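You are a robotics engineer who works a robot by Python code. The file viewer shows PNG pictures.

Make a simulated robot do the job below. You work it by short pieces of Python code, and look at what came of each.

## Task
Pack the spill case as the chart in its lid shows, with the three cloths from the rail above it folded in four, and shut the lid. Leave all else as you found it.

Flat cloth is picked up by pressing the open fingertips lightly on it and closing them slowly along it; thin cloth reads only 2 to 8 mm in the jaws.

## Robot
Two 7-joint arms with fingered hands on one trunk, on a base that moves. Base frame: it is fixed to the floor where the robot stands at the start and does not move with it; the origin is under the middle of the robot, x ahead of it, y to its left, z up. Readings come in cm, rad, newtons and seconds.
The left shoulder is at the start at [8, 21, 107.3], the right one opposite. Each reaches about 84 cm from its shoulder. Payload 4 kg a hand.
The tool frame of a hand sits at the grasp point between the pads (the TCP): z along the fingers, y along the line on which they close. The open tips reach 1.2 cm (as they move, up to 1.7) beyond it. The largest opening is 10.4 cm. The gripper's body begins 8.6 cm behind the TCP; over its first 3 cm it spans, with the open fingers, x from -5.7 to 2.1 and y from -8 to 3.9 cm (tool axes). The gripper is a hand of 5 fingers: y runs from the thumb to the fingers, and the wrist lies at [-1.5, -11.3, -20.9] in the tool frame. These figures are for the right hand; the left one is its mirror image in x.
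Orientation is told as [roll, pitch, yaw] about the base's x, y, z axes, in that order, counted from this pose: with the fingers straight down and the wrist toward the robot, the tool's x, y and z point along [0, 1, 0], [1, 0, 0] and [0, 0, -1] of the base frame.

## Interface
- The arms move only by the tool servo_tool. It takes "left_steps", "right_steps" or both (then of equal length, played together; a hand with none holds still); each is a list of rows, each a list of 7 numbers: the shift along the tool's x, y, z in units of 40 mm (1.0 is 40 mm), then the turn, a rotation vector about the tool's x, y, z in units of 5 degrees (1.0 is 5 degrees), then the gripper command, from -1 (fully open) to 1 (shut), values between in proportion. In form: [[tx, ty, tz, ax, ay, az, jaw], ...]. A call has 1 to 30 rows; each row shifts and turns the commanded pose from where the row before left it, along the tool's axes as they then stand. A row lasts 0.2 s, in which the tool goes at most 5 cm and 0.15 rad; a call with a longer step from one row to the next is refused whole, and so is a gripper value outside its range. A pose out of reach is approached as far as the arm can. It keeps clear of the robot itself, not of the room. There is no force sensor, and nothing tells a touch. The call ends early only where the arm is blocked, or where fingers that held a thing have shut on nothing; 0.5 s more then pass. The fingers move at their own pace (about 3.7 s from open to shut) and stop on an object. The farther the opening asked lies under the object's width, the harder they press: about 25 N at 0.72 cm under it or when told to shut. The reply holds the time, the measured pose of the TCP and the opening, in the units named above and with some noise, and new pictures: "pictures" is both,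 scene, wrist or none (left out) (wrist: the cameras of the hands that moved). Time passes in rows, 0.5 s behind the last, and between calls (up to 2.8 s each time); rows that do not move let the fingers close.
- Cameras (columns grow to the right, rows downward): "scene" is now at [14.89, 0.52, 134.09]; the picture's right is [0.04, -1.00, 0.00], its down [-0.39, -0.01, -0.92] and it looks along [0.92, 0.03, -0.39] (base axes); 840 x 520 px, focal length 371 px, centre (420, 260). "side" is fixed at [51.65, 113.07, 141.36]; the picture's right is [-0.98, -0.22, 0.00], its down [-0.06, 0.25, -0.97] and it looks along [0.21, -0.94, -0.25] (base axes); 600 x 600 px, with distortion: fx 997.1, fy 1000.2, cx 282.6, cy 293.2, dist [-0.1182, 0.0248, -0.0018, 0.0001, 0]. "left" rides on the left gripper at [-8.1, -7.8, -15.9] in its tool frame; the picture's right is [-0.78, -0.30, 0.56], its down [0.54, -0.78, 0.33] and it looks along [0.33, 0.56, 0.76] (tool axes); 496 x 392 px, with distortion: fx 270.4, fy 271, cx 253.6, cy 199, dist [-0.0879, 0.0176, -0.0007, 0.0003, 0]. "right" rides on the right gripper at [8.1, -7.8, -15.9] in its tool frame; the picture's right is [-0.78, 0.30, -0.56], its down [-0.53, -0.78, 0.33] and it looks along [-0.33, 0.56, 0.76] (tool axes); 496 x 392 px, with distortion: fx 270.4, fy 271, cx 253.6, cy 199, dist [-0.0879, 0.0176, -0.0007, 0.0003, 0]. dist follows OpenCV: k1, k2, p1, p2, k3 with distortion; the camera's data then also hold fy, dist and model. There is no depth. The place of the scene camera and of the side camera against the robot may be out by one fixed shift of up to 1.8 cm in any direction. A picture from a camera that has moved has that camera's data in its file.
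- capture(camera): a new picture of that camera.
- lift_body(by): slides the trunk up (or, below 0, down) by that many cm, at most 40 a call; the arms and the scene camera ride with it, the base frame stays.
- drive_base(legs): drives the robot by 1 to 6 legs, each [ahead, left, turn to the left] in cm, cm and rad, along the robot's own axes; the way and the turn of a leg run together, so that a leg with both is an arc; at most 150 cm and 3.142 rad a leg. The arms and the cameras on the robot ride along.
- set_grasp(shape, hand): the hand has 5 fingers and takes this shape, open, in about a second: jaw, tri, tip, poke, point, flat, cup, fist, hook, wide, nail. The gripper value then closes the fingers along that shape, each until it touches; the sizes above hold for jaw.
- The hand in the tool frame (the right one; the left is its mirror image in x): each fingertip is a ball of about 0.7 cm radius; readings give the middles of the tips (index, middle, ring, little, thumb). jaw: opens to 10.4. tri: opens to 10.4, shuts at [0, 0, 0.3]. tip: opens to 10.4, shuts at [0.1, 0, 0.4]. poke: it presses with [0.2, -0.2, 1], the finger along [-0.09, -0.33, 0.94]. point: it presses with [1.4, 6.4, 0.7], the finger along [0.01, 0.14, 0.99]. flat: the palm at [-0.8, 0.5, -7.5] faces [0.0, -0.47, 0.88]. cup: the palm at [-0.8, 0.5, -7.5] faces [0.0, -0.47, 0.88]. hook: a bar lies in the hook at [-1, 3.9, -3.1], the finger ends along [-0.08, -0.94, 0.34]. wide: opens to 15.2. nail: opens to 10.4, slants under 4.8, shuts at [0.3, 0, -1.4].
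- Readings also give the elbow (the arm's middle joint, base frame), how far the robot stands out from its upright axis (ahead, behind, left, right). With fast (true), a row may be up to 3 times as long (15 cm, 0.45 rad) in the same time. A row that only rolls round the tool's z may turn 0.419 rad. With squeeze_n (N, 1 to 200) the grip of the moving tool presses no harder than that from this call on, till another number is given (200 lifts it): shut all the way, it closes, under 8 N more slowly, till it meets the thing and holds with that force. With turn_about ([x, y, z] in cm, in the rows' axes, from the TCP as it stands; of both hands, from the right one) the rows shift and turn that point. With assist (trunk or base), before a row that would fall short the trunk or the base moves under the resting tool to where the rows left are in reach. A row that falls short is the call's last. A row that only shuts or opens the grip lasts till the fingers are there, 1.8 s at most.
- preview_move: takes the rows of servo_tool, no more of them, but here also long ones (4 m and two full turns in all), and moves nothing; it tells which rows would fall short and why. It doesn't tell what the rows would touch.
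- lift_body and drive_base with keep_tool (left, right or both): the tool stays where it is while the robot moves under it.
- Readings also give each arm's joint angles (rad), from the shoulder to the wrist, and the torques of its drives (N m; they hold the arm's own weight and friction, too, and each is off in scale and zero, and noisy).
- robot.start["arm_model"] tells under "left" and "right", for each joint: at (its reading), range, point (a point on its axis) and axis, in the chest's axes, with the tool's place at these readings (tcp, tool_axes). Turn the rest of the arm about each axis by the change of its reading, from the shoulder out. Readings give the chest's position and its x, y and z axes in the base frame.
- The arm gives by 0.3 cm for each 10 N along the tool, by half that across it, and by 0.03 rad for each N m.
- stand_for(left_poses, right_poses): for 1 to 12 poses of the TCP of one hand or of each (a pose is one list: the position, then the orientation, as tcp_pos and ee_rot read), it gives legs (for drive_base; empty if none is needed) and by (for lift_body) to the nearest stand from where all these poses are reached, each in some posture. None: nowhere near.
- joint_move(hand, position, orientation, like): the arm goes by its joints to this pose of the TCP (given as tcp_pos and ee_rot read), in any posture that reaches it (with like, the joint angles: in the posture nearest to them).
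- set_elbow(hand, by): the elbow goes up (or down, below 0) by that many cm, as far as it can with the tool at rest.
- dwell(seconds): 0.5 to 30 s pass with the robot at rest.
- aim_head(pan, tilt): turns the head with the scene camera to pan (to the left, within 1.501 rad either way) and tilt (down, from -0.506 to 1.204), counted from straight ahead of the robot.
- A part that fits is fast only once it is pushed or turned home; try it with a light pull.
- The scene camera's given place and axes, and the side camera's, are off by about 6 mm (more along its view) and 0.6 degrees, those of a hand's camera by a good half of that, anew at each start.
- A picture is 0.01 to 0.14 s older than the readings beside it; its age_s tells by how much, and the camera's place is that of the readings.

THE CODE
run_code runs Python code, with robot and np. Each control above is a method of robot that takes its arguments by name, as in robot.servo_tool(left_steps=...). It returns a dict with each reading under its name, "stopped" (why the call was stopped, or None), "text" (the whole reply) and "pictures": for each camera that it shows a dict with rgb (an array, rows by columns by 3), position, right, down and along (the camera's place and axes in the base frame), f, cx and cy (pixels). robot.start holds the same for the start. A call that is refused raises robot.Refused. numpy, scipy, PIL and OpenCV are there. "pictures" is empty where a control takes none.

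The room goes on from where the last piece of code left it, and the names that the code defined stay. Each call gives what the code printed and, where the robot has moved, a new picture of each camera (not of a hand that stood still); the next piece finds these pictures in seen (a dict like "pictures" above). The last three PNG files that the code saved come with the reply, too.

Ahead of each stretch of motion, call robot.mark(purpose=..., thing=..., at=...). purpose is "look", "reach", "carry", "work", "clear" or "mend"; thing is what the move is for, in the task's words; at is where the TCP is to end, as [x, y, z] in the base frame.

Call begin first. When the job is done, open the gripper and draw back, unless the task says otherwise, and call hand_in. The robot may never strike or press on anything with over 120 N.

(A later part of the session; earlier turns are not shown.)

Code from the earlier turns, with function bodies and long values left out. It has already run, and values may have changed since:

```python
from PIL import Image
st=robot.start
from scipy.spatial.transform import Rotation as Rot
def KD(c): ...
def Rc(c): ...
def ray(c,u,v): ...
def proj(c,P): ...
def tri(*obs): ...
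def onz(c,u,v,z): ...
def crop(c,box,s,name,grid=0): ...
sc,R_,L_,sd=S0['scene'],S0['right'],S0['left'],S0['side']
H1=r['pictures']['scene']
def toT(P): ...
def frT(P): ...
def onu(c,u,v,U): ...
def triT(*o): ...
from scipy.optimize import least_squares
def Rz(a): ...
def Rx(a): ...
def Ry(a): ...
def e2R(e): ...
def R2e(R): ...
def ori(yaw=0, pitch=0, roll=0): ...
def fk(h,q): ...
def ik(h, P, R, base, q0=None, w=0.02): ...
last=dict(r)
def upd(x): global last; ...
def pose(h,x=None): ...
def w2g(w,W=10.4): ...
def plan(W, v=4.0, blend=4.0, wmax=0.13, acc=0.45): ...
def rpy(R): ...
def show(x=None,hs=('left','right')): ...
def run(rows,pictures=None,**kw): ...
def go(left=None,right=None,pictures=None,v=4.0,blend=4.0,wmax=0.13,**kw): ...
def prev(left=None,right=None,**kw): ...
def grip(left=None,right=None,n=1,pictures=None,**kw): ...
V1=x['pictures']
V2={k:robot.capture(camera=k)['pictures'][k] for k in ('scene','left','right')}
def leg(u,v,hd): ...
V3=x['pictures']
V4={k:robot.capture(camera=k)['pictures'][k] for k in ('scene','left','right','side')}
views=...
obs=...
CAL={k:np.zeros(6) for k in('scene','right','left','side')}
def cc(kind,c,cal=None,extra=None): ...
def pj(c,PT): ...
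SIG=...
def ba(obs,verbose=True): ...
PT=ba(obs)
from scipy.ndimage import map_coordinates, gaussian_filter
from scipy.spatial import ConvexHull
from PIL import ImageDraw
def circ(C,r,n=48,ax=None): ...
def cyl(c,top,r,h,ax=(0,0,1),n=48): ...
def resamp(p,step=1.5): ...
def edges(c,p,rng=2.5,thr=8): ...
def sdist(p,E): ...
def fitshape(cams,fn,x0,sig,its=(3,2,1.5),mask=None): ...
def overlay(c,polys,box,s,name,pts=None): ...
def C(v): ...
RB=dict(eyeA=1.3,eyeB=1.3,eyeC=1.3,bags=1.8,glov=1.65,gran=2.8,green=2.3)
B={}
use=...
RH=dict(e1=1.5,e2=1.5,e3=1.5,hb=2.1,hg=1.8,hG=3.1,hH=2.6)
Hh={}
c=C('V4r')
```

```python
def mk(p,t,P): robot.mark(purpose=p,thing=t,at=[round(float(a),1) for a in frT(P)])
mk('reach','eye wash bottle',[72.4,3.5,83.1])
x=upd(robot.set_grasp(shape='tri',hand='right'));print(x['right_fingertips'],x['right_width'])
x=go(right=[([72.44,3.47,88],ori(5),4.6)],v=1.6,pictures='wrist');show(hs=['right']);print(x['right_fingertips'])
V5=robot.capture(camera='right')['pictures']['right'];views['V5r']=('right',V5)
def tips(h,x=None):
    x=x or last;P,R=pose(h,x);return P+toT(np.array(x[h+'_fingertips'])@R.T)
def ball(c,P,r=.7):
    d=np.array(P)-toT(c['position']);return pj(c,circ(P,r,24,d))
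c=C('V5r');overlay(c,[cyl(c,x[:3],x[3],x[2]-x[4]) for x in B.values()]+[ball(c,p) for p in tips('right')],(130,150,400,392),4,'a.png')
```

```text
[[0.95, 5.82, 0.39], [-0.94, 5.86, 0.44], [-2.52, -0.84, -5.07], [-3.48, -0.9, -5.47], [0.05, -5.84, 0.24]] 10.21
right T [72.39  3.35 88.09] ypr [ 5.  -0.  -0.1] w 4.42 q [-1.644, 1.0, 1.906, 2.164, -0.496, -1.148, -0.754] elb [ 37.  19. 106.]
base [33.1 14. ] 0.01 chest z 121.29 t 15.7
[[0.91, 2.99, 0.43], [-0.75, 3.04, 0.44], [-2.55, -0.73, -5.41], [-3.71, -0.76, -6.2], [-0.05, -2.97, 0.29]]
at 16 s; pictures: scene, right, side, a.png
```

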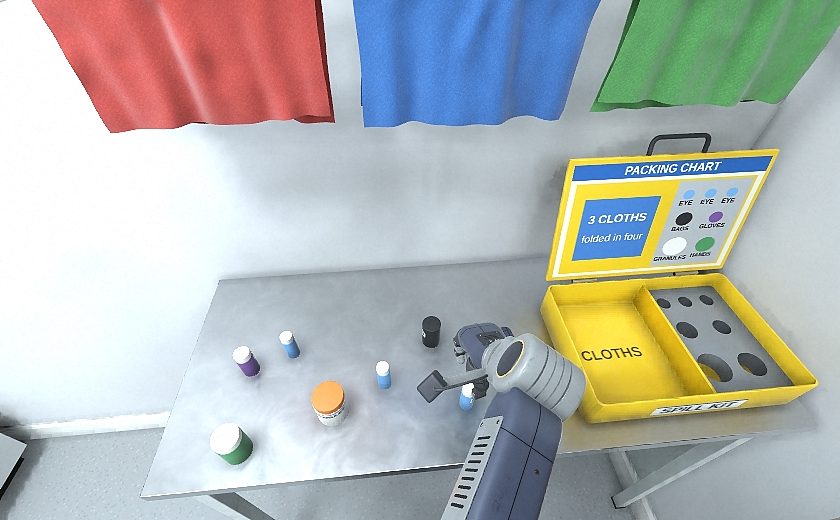

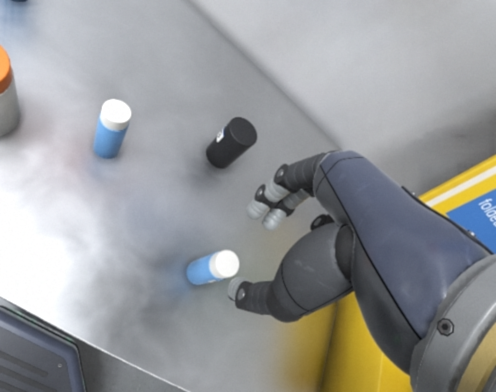

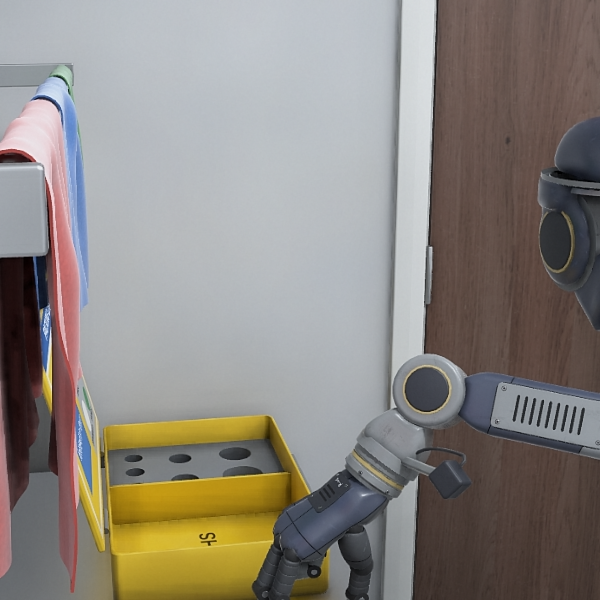

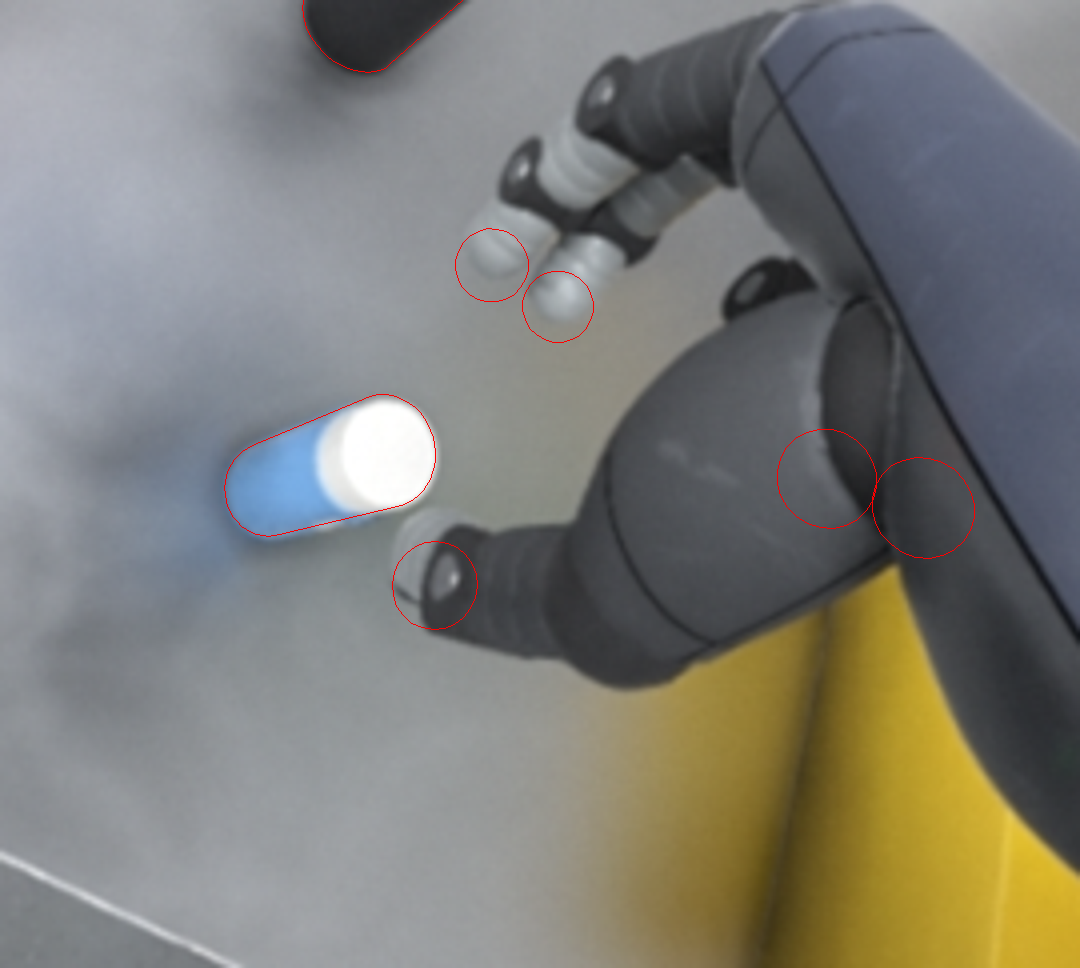

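```python
xx=robot.capture(camera='right');print([k for k in xx]);print(xx.get('right_fingertips'),xx.get('right_width'))
c=cc('right',R_);overlay(c,[ball(c,p) for p in tips('right',st)],(190,150,350,370),5,'a.png')
c=cc('left',L_);overlay(c,[ball(c,p) for p in tips('left',st)],(160,150,320,370),5,'b.png')
c=cc('right',xx['pictures']['right']);overlay(c,[ball(c,p) for p in tips('right',xx if 'right_fingertips' in xx else None)],(200,170,320,330),7,'c.png')
```

```text
['stopped', 'text', 'taken', 'pictures']
None None
at 16 s; pictures: a.png, b.png, c.png
```

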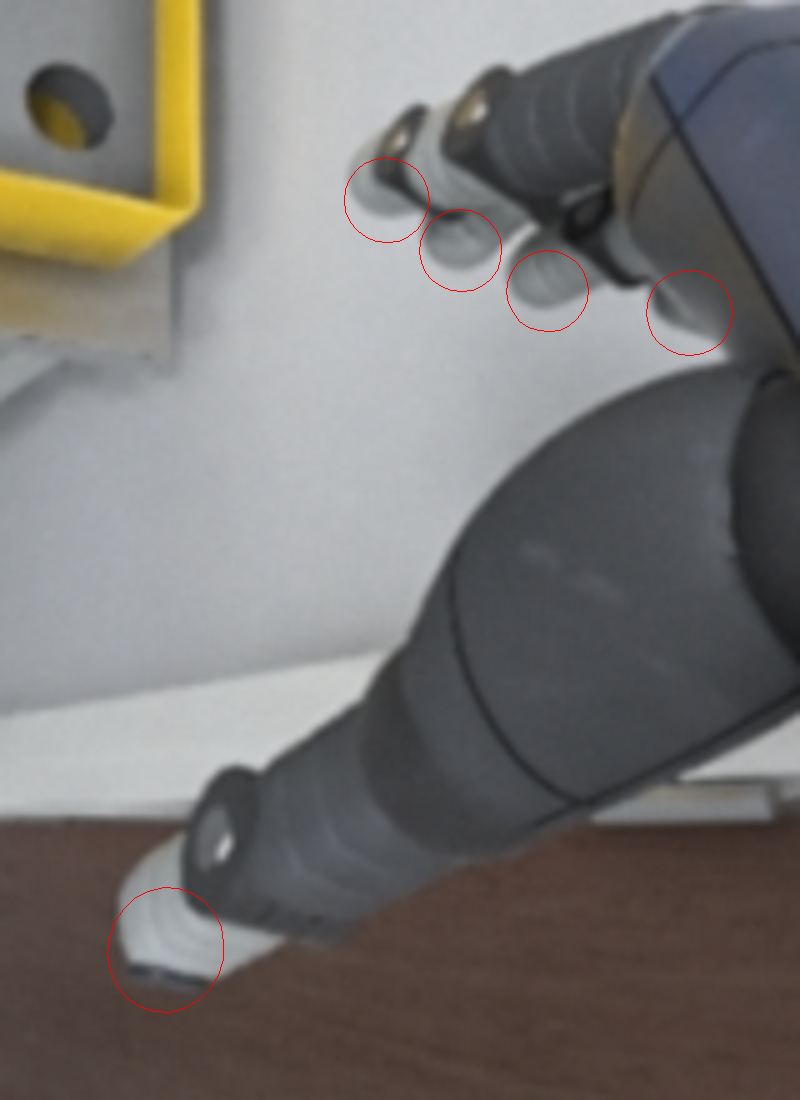

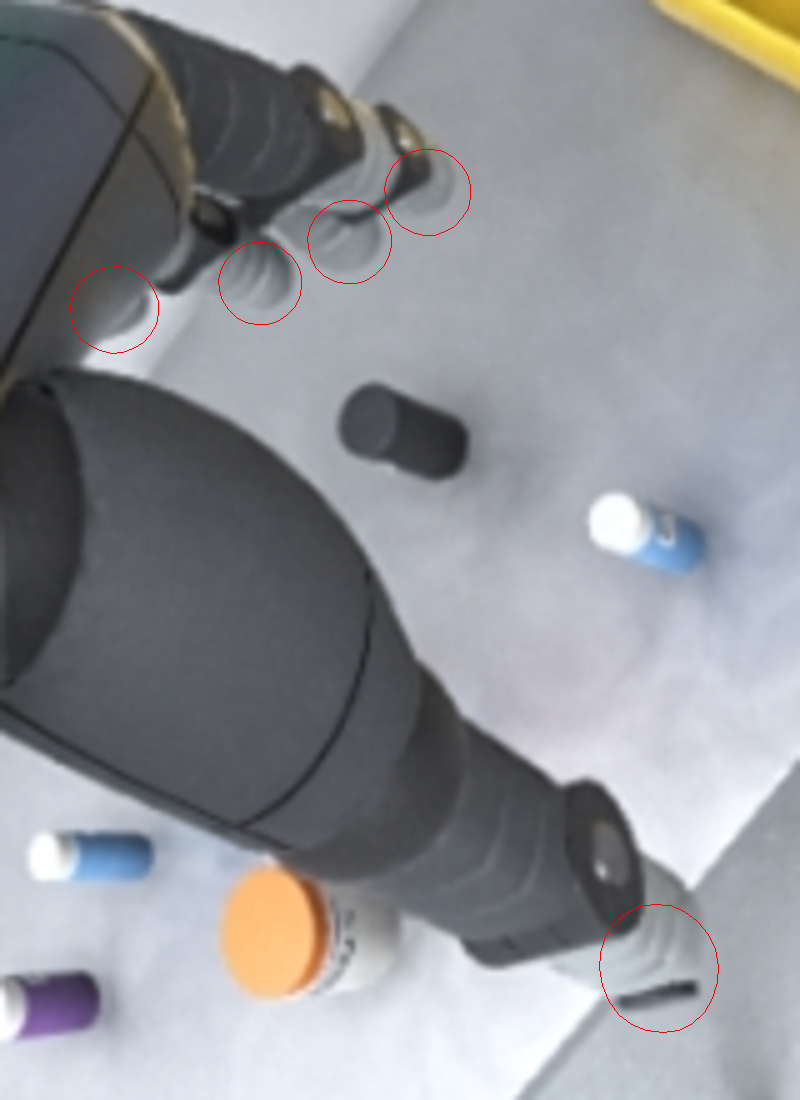

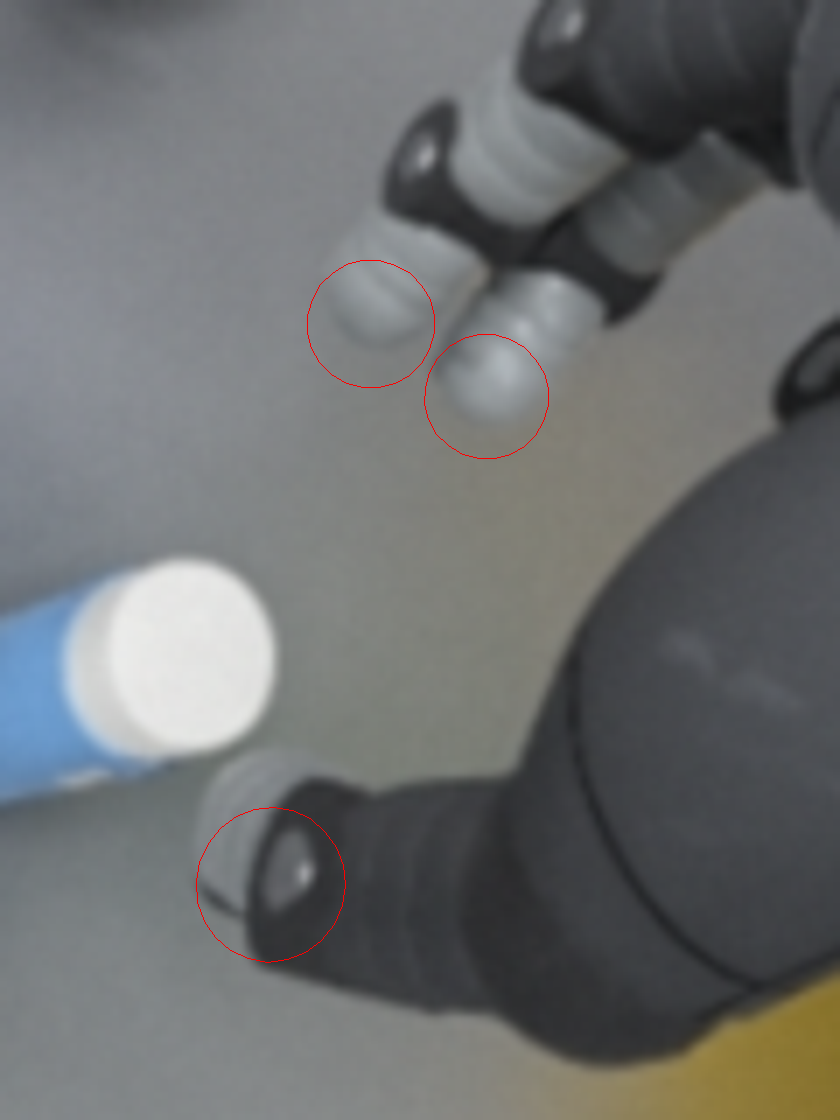

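```python
c=C('V5r');o5={}
for n in ('eyeA','eyeB','bags'):
    b=B[n];x,e=fitshape([c],lambda c,x:cyl(c,[x[0],x[1],b[2]],x[2],x[3]),[b[0],b[1],b[3],b[2]-b[4]],np.array([1,1,.2,.5]));o5[n]=tuple(pj(c,[x[0],x[1],b[2]])[0]);print(n,x.round(2),o5[n])
o5['eyeA']=(200+192/7-.5,170+655/7-.5);obs['V5r']=o5
tr=tips('right',st);tl=tips('left',st);t5=tips('right')
known={'S0r':[(tr[0],(266.6,185.4)),(tr[1],(282,196)),(tr[2],(299.5,203.9))],'S0l':[(tl[0],(243,184.7)),(tl[1],(228.2,194.5)),(tl[2],(210.5,204))],'V5r':[(t5[0],(254.3,211.2)),(t5[1],(270.3,221.9))]}
def ba(obs,verbose=True,ks_=1.3):
    names=sorted({n for o in obs.values() for n in o});ks=list(CAL);vs=list(obs)
    names=[n for n in names if sum(n in o for o in obs.values())>1]
    X0=np.array([toT(tri(*[(views[v][1],*obs[v][n]) for v in obs if n in obs[v]])[0]) for n in names])
    def un(x): return {k:x[6*i:6*i+6] for i,k in enumerate(ks)},x[24:24+6*len(vs)].reshape(-1,6),x[24+6*len(vs):].reshape(-1,3)
    def f(x,det=False):
        cal,ex,X=un(x);res=[cal[k]/SIG[k] for k in ks]+[(ex/np.r_[[.06]*3,[.0015]*3]).ravel()];dd={}
        for j,v in enumerate(vs):
            c=cc(views[v][0],views[v][1],cal,ex[j]);ns=[n for n in obs[v] if n in names]
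            e=pj(c,X[[names.index(n) for n in ns]])-np.array([obs[v][n] for n in ns]);res.append(e.ravel()/.35);dd[v]=dict(zip(ns,np.linalg.norm(e,axis=1).round(1)))
            if v in known:
                c=cc(views[v][0],views[v][1],cal);e=pj(c,np.array([k[0] for k in known[v]]))-np.array([k[1] for k in known[v]]);res.append(e.ravel()/ks_);dd[v]['tips']=np.linalg.norm(e,axis=1).mean().round(1)
        return dd if det else np.concatenate(res)
    s=least_squares(f,np.r_[np.zeros(24+6*len(vs)),X0.ravel()],loss='soft_l1',f_scale=2,x_scale='jac')
    cal,ex,X=un(s.x);CAL.update(cal);print('cost',s.cost)
    cov=np.linalg.inv(s.jac.T@s.jac);sdv=np.sqrt(np.diag(cov))[24+6*len(vs):].reshape(-1,3)
    if verbose:
        for k in ks: print(k,cal[k][:3].round(2),np.degrees(cal[k][3:]).round(2))
        print({v:{a:float(b) for a,b in d.items() if b>0.5} for v,d in f(s.x,True).items()})
        for n,a,b in zip(names,X,sdv):
            if n[0]!='c':print(n,a.round(2),b.round(2))
    return dict(zip(names,X))
PT=ba(obs,ks_=100);PT=ba(obs)
```

```text
eyeA [72.38  3.44  1.17  5.99] (np.float64(226.2858283224811), np.float64(262.79420338296035))
eyeB [77.67 17.7   1.18  6.17] (np.float64(116.21340954228091), np.float64(110.90954434968783))
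bags [85.82  8.2   1.72  5.81] (np.float64(243.32387083938514), np.float64(130.45020691703905))
cost 21.66180172610324
scene [-0.47  0.44  0.17] [-0.2  -0.13  0.05]
right [-0.11 -0.19  0.01] [ 0.35 -0.08  0.28]
left [-0.11 -0.21  0.43] [-0.06 -0.12 -0.16]
side [0.37 0.32 0.15] [-0.03  0.2  -0.08]
{'V4s': {'glov': 0.6}, 'V4r': {}, 'S0l': {'gran': 0.6, 'tips': 3.2}, 'S0r': {'tips': 3.4}, 'S0s': {'glov': 0.6}, 'S0d': {}, 'V4l': {}, 'V2s': {}, 'V5r': {'tips': 4.0}}
bags [85.89  8.21 83.79] [0.25 0.21 0.27]
e1 [ 87.71 -40.41  82.04] [0.38 0.31 0.35]
e2 [ 87.79 -45.13  81.92] [0.32 0.3  0.3 ]
e3 [ 87.8  -49.81  81.96] [0.33 0.32 0.31]
eyeA [72.26  3.46 84.28] [0.21 0.2  0.26]
eyeB [77.51 17.71 84.18] [0.22 0.21 0.27]
eyeC [85.4  35.44 84.16] [0.24 0.25 0.29]
glov [82.65 42.75 83.97] [0.26 0.27 0.31]
gran [73.4  26.99 83.76] [0.2  0.21 0.25]
green [68.23 41.91 84.17] [0.2  0.21 0.27]
hG [ 73.03 -41.69  82.03] [0.28 0.28 0.3 ]
hH [ 73.17 -49.04  81.85] [0.29 0.32 0.32]
hb [ 81.18 -41.47  81.89] [0.31 0.29 0.3 ]
hg [ 81.2  -48.69  81.91] [0.31 0.31 0.3 ]
cost 24.535556178751207
scene [-0.37  0.69  0.03] [-0.14 -0.15  0.07]
right [-0.18  0.06 -0.09] [ 0.32 -0.05  0.34]
left [-0.04  0.05  0.35] [ 0.05 -0.03 -0.16]
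side [0.49 0.32 0.24] [-0.02  0.29 -0.08]
{'V4s': {'glov': 0.6}, 'V4r': {}, 'S0l': {'gran': 0.7, 'tips': 0.7}, 'S0r': {'tips': 0.6}, 'S0s': {'glov': 0.6}, 'S0d': {}, 'V4l': {}, 'V2s': {}, 'V5r': {'tips': 0.6}}
bags [85.59  8.14 83.8 ] [0.18 0.09 0.2 ]
e1 [ 87.36 -40.38  82.09] [0.31 0.23 0.32]
e2 [ 87.44 -45.1   81.97] [0.24 0.21 0.26]
e3 [ 87.44 -49.77  82.  ] [0.25 0.23 0.27]
eyeA [71.99  3.4  84.25] [0.14 0.09 0.19]
eyeB [77.26 17.63 84.14] [0.16 0.1  0.21]
eyeC [85.18 35.37 84.1 ] [0.2  0.15 0.22]
glov [82.47 42.7  83.87] [0.22 0.18 0.25]
gran [73.19 26.94 83.67] [0.15 0.1  0.18]
green [68.04 41.9  84.03] [0.15 0.11 0.21]
hG [ 72.71 -41.65  82.07] [0.2  0.2  0.26]
hH [ 72.84 -48.97  81.9 ] [0.21 0.25 0.28]
hb [ 80.84 -41.44  81.93] [0.23 0.21 0.26]
hg [ 80.85 -48.64  81.96] [0.23 0.23 0.26]
at 16 s; pictures: none, as the robot has not moved
```

```python
Rg=ori(5);off=toT(Rg@np.array([0.06,0.1,0]))
P=np.array([PT['eyeA'][0],PT['eyeA'][1],83.3])-off
x=go(right=[(P+[0,0,2.5],Rg,4.0),(P,Rg,3.6)],v=1.6,blend=1.5);show(hs=['right'])
x=grip(right=0,n=1,squeeze_n=8);show(hs=['right']);print(x['right_fingertips'])
c=cc('right',robot.capture(camera='right')['pictures']['right']);overlay(c,[ball(c,p) for p in tips('right')]+[cyl(c,PT['eyeA'],1.15,6.2)],(180,170,340,330),6,'a.png')
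```

```text
right T [71.87  3.37 83.3 ] ypr [ 5.  -0.  -0.1] w 3.58 q [-1.696, 0.967, 2.077, 2.079, -0.358, -1.007, -0.801] elb [ 36.  18. 105.]
base [33.1 14. ] 0.01 chest z 121.27 t 16.9
right T [71.82  3.38 83.26] ypr [ 5.  -0.   0.3] w 1.66 q [-1.696, 0.963, 2.08, 2.08, -0.346, -1.012, -0.803] elb [ 36.  18. 105.]
base [33.1 14. ] 0.01 chest z 121.27 t 18.6
[[0.82, 1.45, 0.36], [-0.96, 1.46, 0.36], [-2.53, -0.63, -5.94], [-3.6, -0.75, -6.47], [0.0, -1.74, 0.37]]
at 19 s; pictures: scene, right, side, a.png
```

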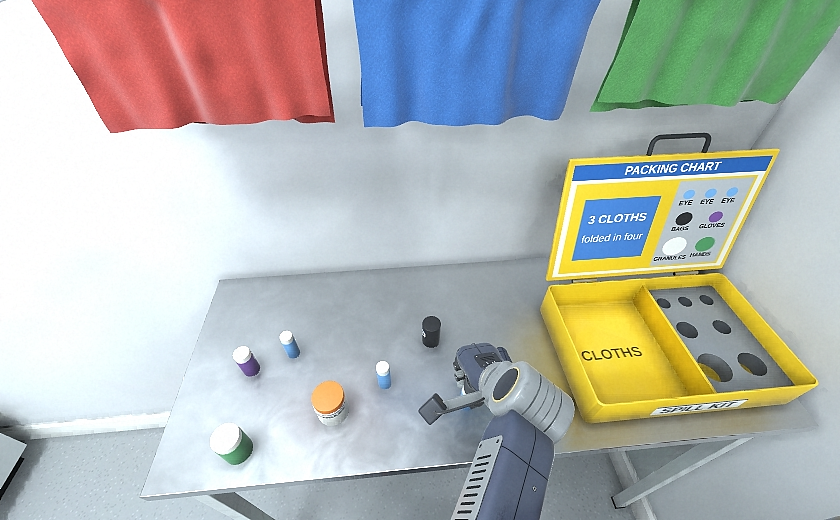

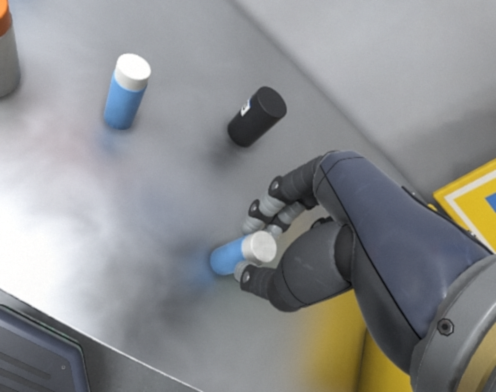

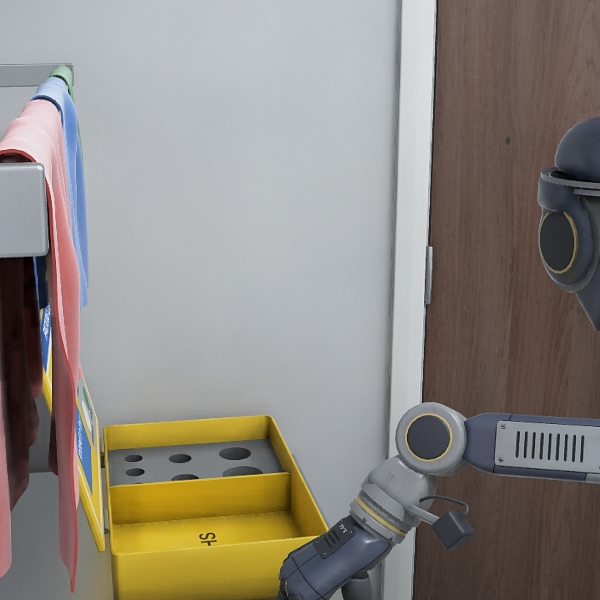

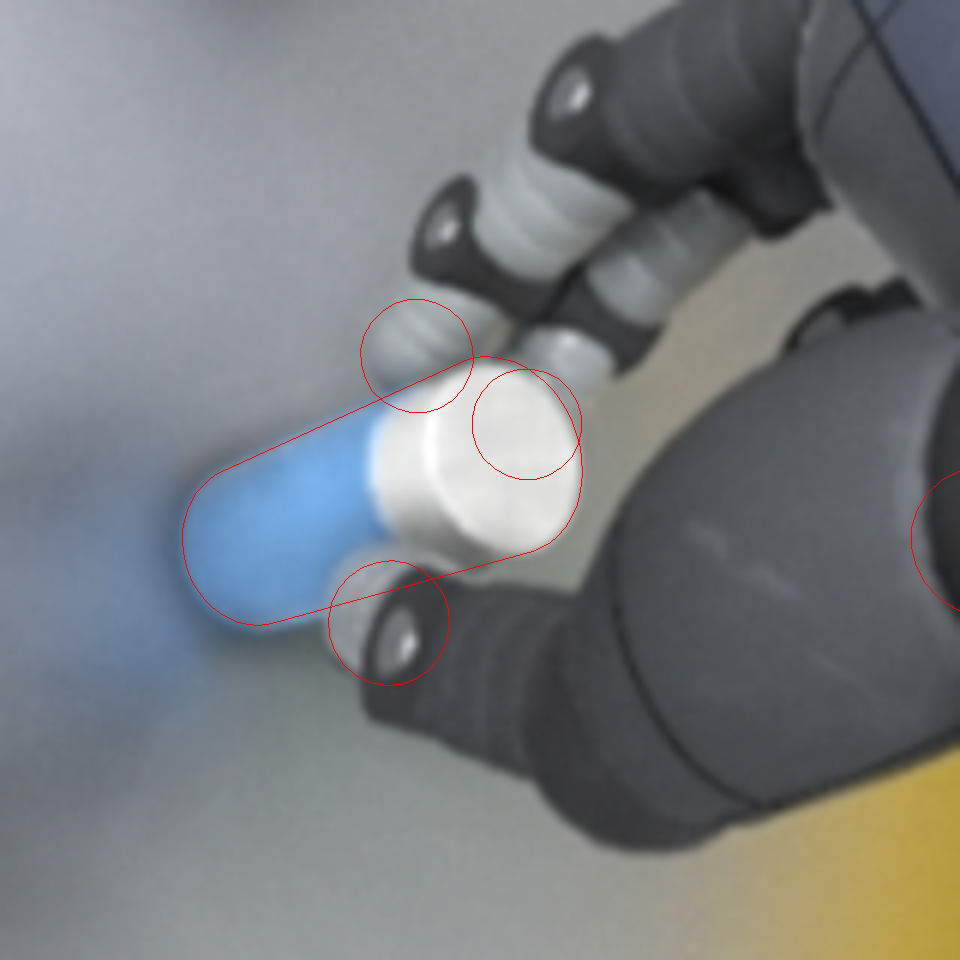

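```python
def onT(c,px,ax,val):
    o,d=ray(c,*px);o=toT(o);d=toT(d);return o+d*(val-o[ax])/d[ax]
V6={k:robot.capture(camera=k)['pictures'][k] for k in ('scene','side')};views['V6s']=('scene',V6['scene'])
print('curled',onT(C('S0d'),(314,579),1,0.5).round(1),onT(C('S0d'),(314,579),1,-1).round(1))
crop(V6['scene'],(530,120,830,430),4,'a.png',10)
crop(sd,(20,260,140,570),4,'b.png',10)
```

```text
curled [72.4  0.5 90.3] [72.1 -1.  89.3]
at 19 s; pictures: a.png, b.png
```

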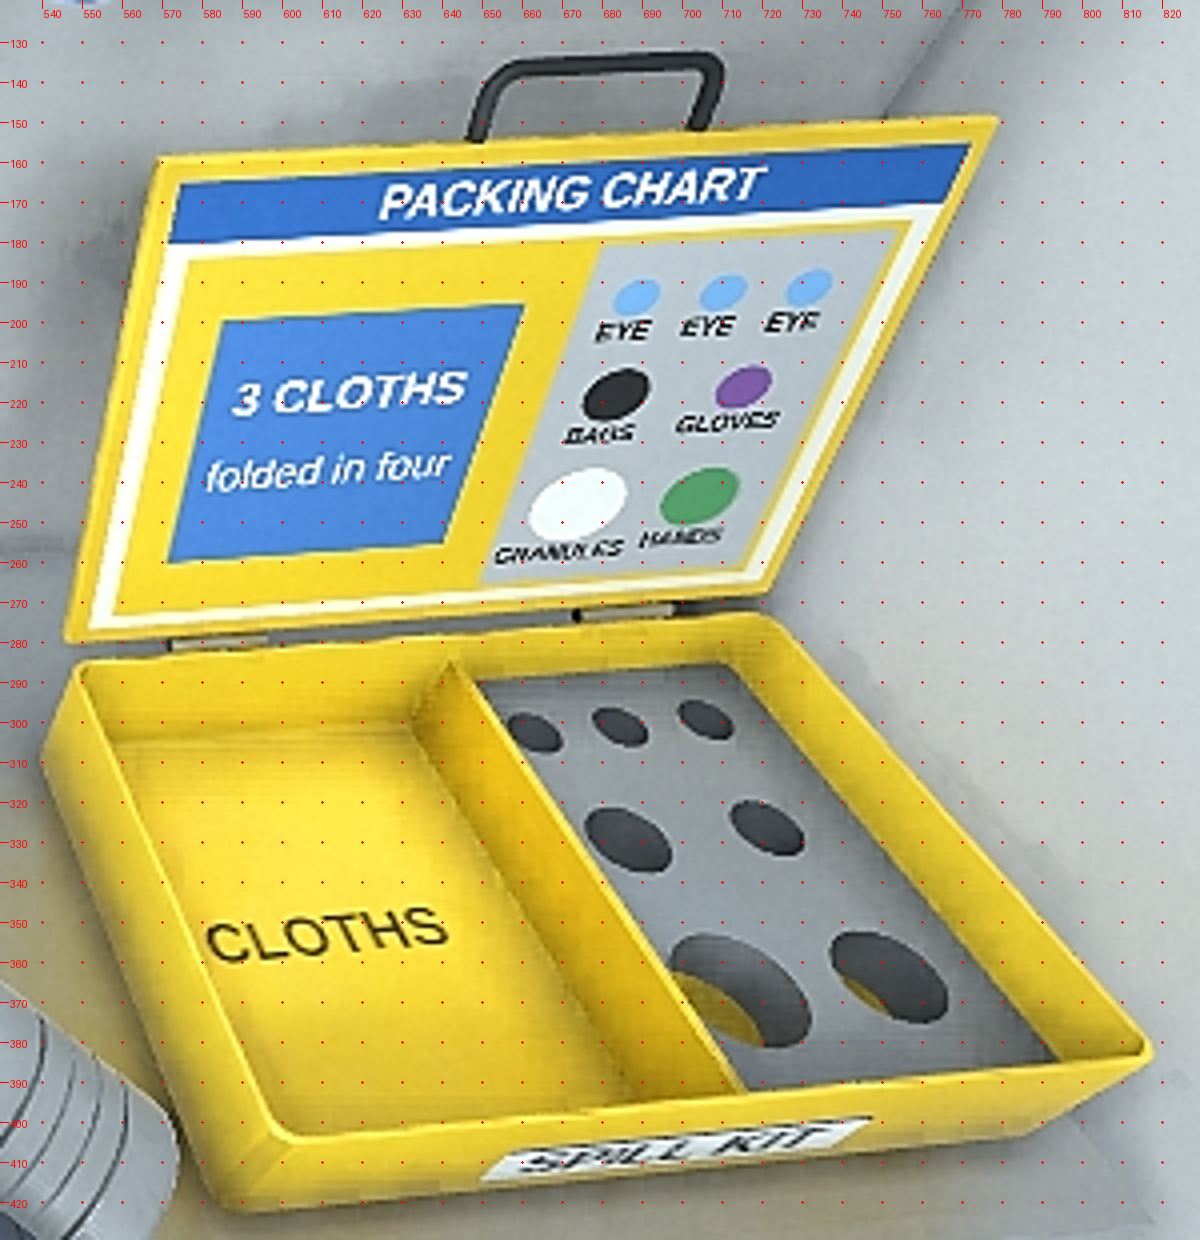

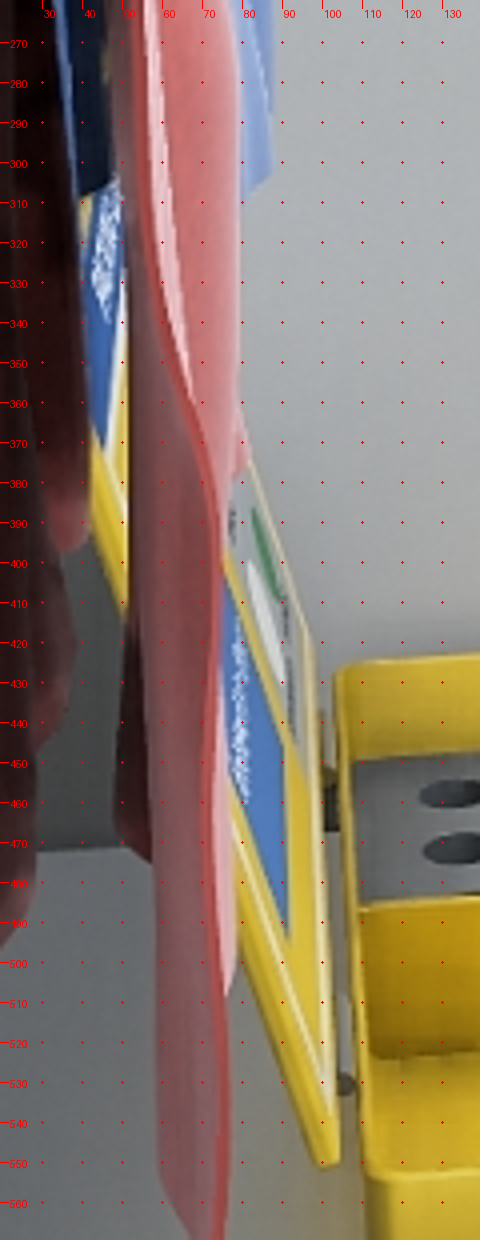

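```python
def T3(**o):
    P,e=tri(*[(C(v),*px) for v,px in o.items()]);return toT(P).round(2),e
print('FL rim',T3(V6s=(600,404.5),S0r=(31,146),S0l=(364,181.5),S0d=(327.5,531.5)))
print('FR rim',T3(V6s=(816,382),S0l=(484.5,17),S0d=(269,415.5),S0r=(228,191.5)))
print('BL rim',T3(V6s=(549,286),S0l=(278.5,135),S0d=(113,552.5),S0r=(66,47)))
print('BR rim',T3(V6s=(721,273.5),S0l=(372.5,8),S0d=(105,426.5),S0r=(228,107)))
print('div back',T3(V6s=(642,285),S0l=(336,69),S0d=(109.5,486.5),S0r=(164,91)))
print('lid TL',T3(V6s=(569,159),S0l=(186.7,56.3),S0s=(330.5,212)))
print('lid TR',T3(V6s=(778.5,148.5),S0r=(287,13),S0s=(475.7,197.7)))
print('lid BL',T3(V6s=(546,280),S0l=(272.5,133),S0d=(104,550),S0r=(66,39.5)))
print('hinge',T3(V6s=(584,280.5),S0l=(294.5,107),S0r=(107,58)))
print('handle',T3(V6s=(681,135),S0s=(406.5,192)))
print('floor back right',T3(V6s=(632.5,299),S0l=(339,85),S0r=(156,101)))
print('foam BR',T3(V6s=(711,285),S0l=(374.5,22),S0r=(221,116)))
Rh=ori(-15)
x=prev(right=[([72,3.4,94],None,None),([80,-30,94],ori(-10),None),([87.3,-49.7,93],Rh,None),([87.3,-49.7,84],Rh,None)])
```

```text
FL rim (array([ 66.99, -16.5 ,  85.77]), [0.24, 0.15, 0.11, 0.08])
FR rim (array([ 67.07, -53.51,  85.55]), [0.22, 0.17, 0.14, 0.18])
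BL rim (array([ 91.16, -16.5 ,  85.48]), [0.15, 0.06, 0.13, 0.29])
BR rim (array([ 91.19, -53.63,  85.53]), [0.17, 0.16, 0.06, 0.04])
div back (array([ 91.03, -37.42,  83.41]), [0.43, 0.24, 0.22, 0.33])
lid TL (array([ 98.39, -16.02, 110.27]), [0.04, 0.11, 0.16])
lid TR (array([ 98.66, -54.08, 110.08]), [0.04, 0.12, 0.15])
lid BL (array([ 92.24, -16.1 ,  86.21]), [0.11, 0.13, 0.04, 0.2])
hinge (array([ 91.91, -24.06,  85.72]), [0.02, 0.18, 0.17])
handle (array([ 99.32, -34.84, 113.11]), [0.1, 0.1])
floor back right (array([ 90.96, -36.65,  78.94]), [0.28, 0.2, 0.18])
foam BR (array([ 91.51, -53.8 ,  81.41]), [0.07, 0.17, 0.2])
20 rows: every row is in reach
right fingertips at the last pose, as now bent (base frame): [[101.2, -9.8, 83.7], [101.4, -11.4, 83.7], [99.6, -13.3, 90.1], [99.7, -14.4, 90.6], [98.1, -11.0, 83.8]]
at 19 s; pictures: scene, side
```

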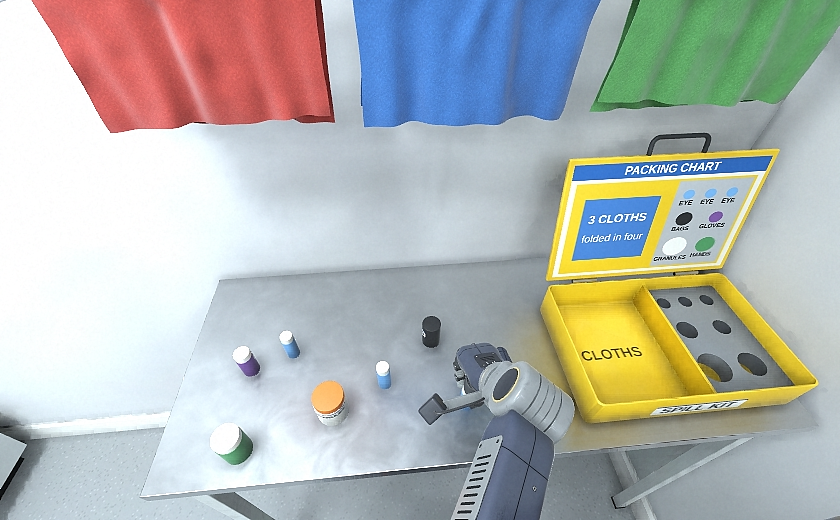

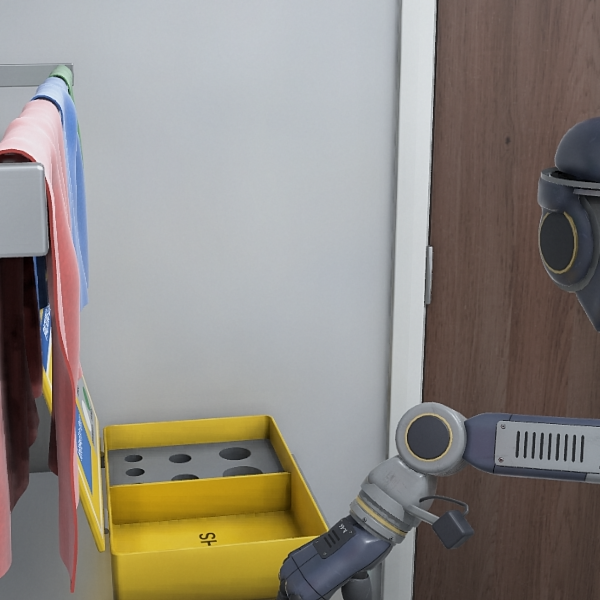

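```python
mk('carry','eye wash bottle',[87.4,-49.8,84])
x=go(right=[([72,3.4,94],None,None),([80,-30,94],ori(-10),None),([86.8,-49.5,94],Rh,None),([87.3,-49.75,89.0],Rh,None)],v=[3,4,4,2]);show(hs=['right']);print(x['right_fingertips'])
V7={k:robot.capture(camera=k)['pictures'][k] for k in ('right','side')};views['V7r']=('right',V7['right']);views['V7d']=('side',V7['side'])
Hh={n:np.r_[PT[n],Hh[n][3]] for n in Hh}
P,R=pose('right');c=C('V7r');top=P+[0.1,0,0.95]
overlay(c,[pj(c,circ(h[:3],h[3])) for h in Hh.values()]+[cyl(c,top,1.15,6.3)],(60,150,340,392),4,'a.png')
c=C('V7d');overlay(c,[pj(c,circ(h[:3],h[3])) for h in Hh.values()]+[cyl(c,top,1.15,6.3)],(70,320,250,490),6,'b.png')
```

```text
right T [ 87.36 -49.81  89.15] ypr [-15.2   0.1  -0. ] w 1.63 q [0.552, 1.251, 1.265, 0.677, -0.578, -1.141, -1.065] elb [ 66. -20. 111.]
base [33.1 14. ] 0.01 chest z 121.28 t 23.4
[[0.82, 1.45, 0.36], [-0.79, 1.35, 0.52], [-2.46, -0.36, -6.55], [-3.68, -0.48, -6.96], [-0.03, -1.82, 0.41]]
at 23 s; pictures: scene, right, side, a.png, b.png
```

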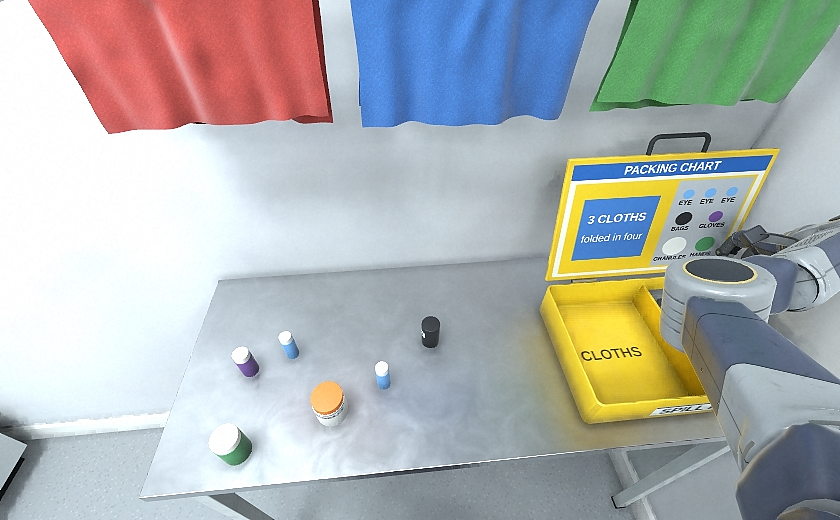

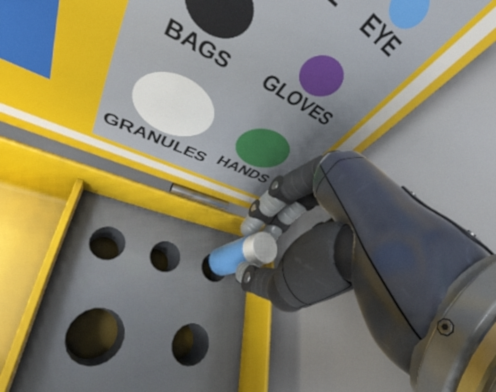

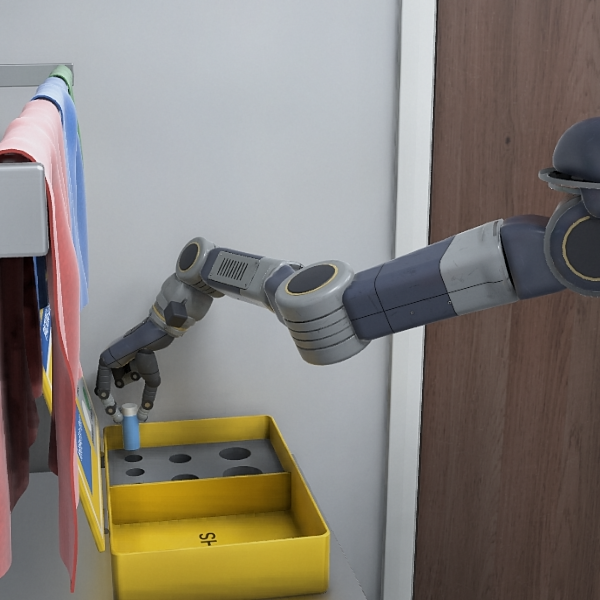

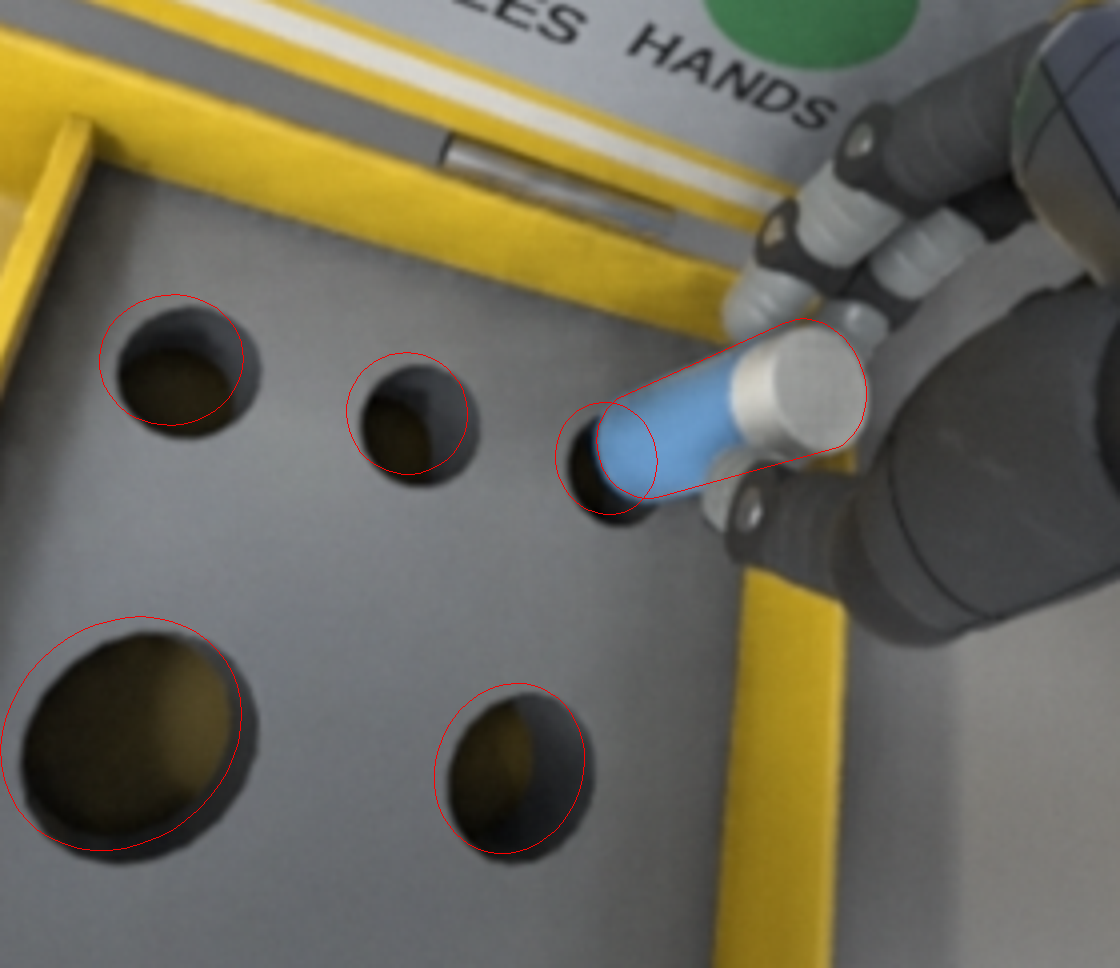

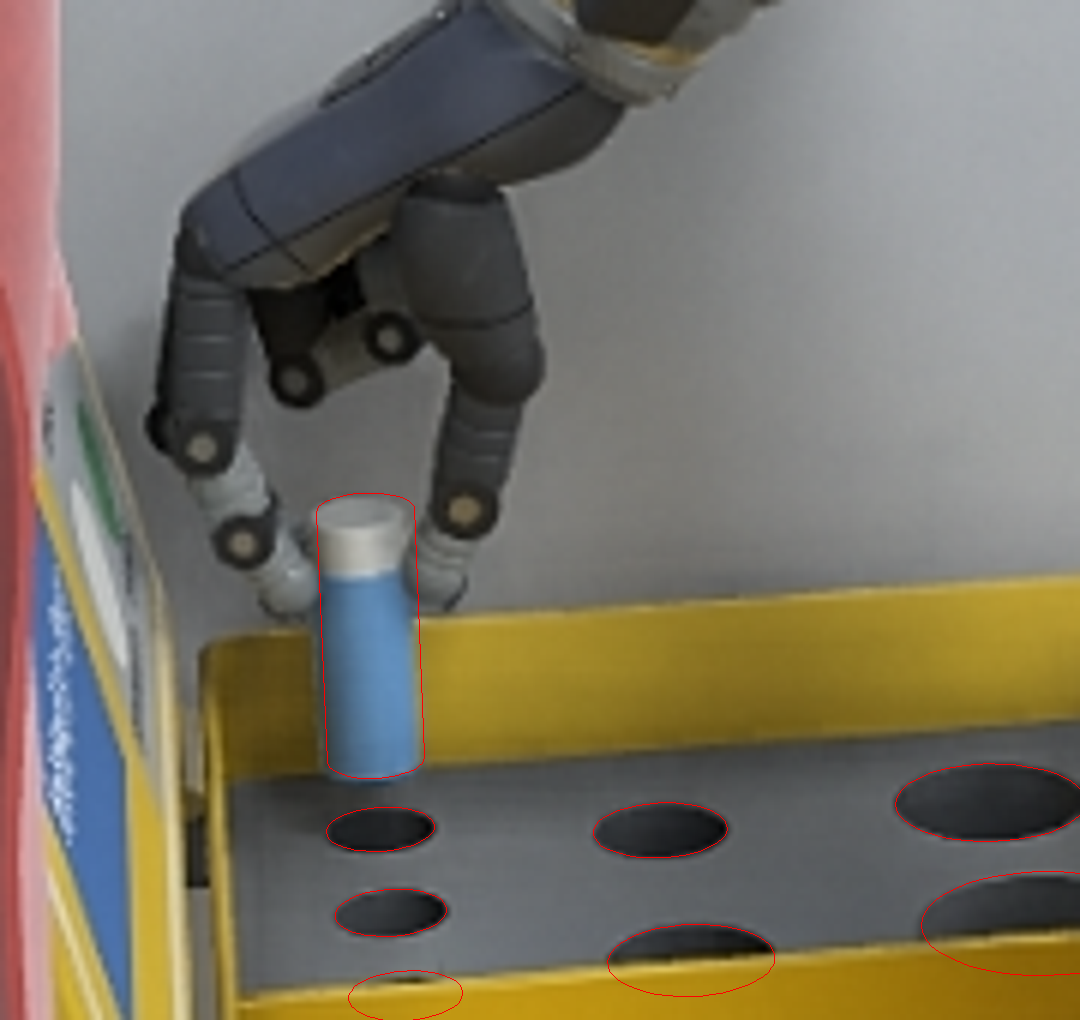

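```python
def fit_hole(c,h,d0=(0,0)):
    x,e=fitshape([c],lambda c,x:pj(c,circ([x[0],x[1],h[2]],x[2])),[h[0]+d0[0],h[1]+d0[1],h[3]],np.array([1,1,.3]),its=(4,2.5,1.5));return x,e
c=C('V7r');o7={}
for n in ('e1','e2','hb','hg'):
    x,e=fit_hole(c,Hh[n],(-.25,-.25));o7[n]=tuple(pj(c,[x[0],x[1],Hh[n][2]])[0]);print(n,x.round(2),round(e,2),np.round(o7[n],1))
ln=np.array([-np.cos(np.radians(14.7)),0,np.sin(np.radians(14.7))])
for n,px,r0 in (('cG',(173,103),2.5),('cH',(262,148),2.05),('cg',(321,75),1.45)):
    o,d=ray(c,*px);o=toT(o);d=toT(d);P0=o+d*((PT[n]-o)@ln)/(d@ln);up=np.array([ln[2],0,-ln[0]])
    x,e=fitshape([c],lambda c,x:pj(c,circ(P0+x[0]*up+[0,x[1],0],x[2],48,ln)),[0,0,r0],np.array([1,1,.5]),its=(5,3,1.5));o7[n]=tuple(pj(c,P0+x[0]*up+[0,x[1],0])[0]);print(n,x.round(2),round(e,2),np.round(o7[n],1))
obs['V7r']=o7
P,R=pose('right')
def inhand(cams,P,r,h,dz,its=(3,2,1.5),sig=(.4,.4,.3,.08,.08)):
    fn=lambda c,x:cyl(c,x[:3],r,h,(x[3],x[4],1))
    x,e=fitshape(cams,fn,np.r_[P+[0,0,dz],0,0],np.array(sig),its=its);ax=np.array([x[3],x[4],1]);ax/=np.linalg.norm(ax)
    return x[:3],x[:3]-h*ax,ax,e
PT=ba(obs)
top,bot,ax,e=inhand([C('V7r'),C('V7d')],P,1.13,6.3,.9);print(top.round(2),bot.round(2),ax.round(3),e)
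Hh={n:np.r_[PT[n],Hh[n][3]] for n in Hh}
c=C('V7r');overlay(c,[pj(c,circ(h[:3],h[3])) for h in Hh.values()]+[cyl(c,top,1.13,6.3,ax)],(130,200,300,310),7,'a.png')
c=C('V7d');overlay(c,[pj(c,circ(h[:3],h[3])) for h in Hh.values()]+[cyl(c,top,1.13,6.3,ax)],(100,390,200,490),9,'b.png')
```

```text
e1 [ 87.2  -40.76   1.29] 0.01 [107.3 242.5]
e2 [ 87.24 -45.44   1.29] 0.03 [165.1 255.9]
hb [ 80.64 -41.79   1.89] 0.01 [ 95.7 335.6]
hg [ 80.68 -48.94   1.59] 0.02 [190.6 343.8]
cG [ 0.29 -0.12  2.55] 0.27 [176.9 100.1]
cH [-0.24 -0.01  1.88] 0.44 [260.1 150.4]
cg [ 0.03 -0.06  1.33] 0.55 [322.1  75.2]
cost 55.29202983011831
scene [-0.35  0.6  -0.12] [-0.19 -0.06  0.12]
right [-0.26  0.02 -0.15] [0.2  0.15 0.39]
left [-0.05  0.1   0.21] [ 0.16  0.   -0.11]
side [0.59 0.27 0.27] [ 0.    0.3  -0.08]
{'V4s': {'glov': 0.7, 'cG': 1.3, 'cH': 1.2}, 'V4r': {}, 'S0l': {'gran': 0.8, 'cG': 0.8, 'tips': 0.7}, 'S0r': {'cG': 1.1, 'cH': 1.1}, 'S0s': {'cG': 0.7, 'glov': 0.6}, 'S0d': {}, 'V4l': {}, 'V2s': {}, 'V5r': {}, 'V7r': {'cG': 1.0}}
bags [85.6   8.05 83.78] [0.17 0.09 0.2 ]
e1 [ 87.27 -40.65  82.06] [0.13 0.13 0.19]
e2 [ 87.3  -45.33  81.98] [0.13 0.13 0.18]
e3 [ 87.31 -49.99  82.02] [0.14 0.16 0.19]
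eyeA [71.97  3.34 84.22] [0.13 0.09 0.19]
eyeB [77.26 17.58 84.14] [0.15 0.09 0.2 ]
eyeC [85.25 35.33 84.04] [0.19 0.14 0.22]
glov [82.51 42.66 83.86] [0.22 0.18 0.25]
gran [73.15 26.86 83.72] [0.14 0.1  0.18]
green [68.02 41.86 84.07] [0.15 0.1  0.21]
hG [ 72.56 -41.82  82.1 ] [0.14 0.15 0.21]
hH [ 72.68 -49.16  81.94] [0.13 0.17 0.21]
hb [ 80.71 -41.66  81.94] [0.12 0.13 0.18]
hg [ 80.71 -48.83  81.99] [0.13 0.14 0.18]
[ 87.4  -49.91  90.1 ] [ 87.44 -49.71  83.81] [-0.006 -0.031  0.999] 0.31107749704480886
at 23 s; pictures: a.png, b.png
```

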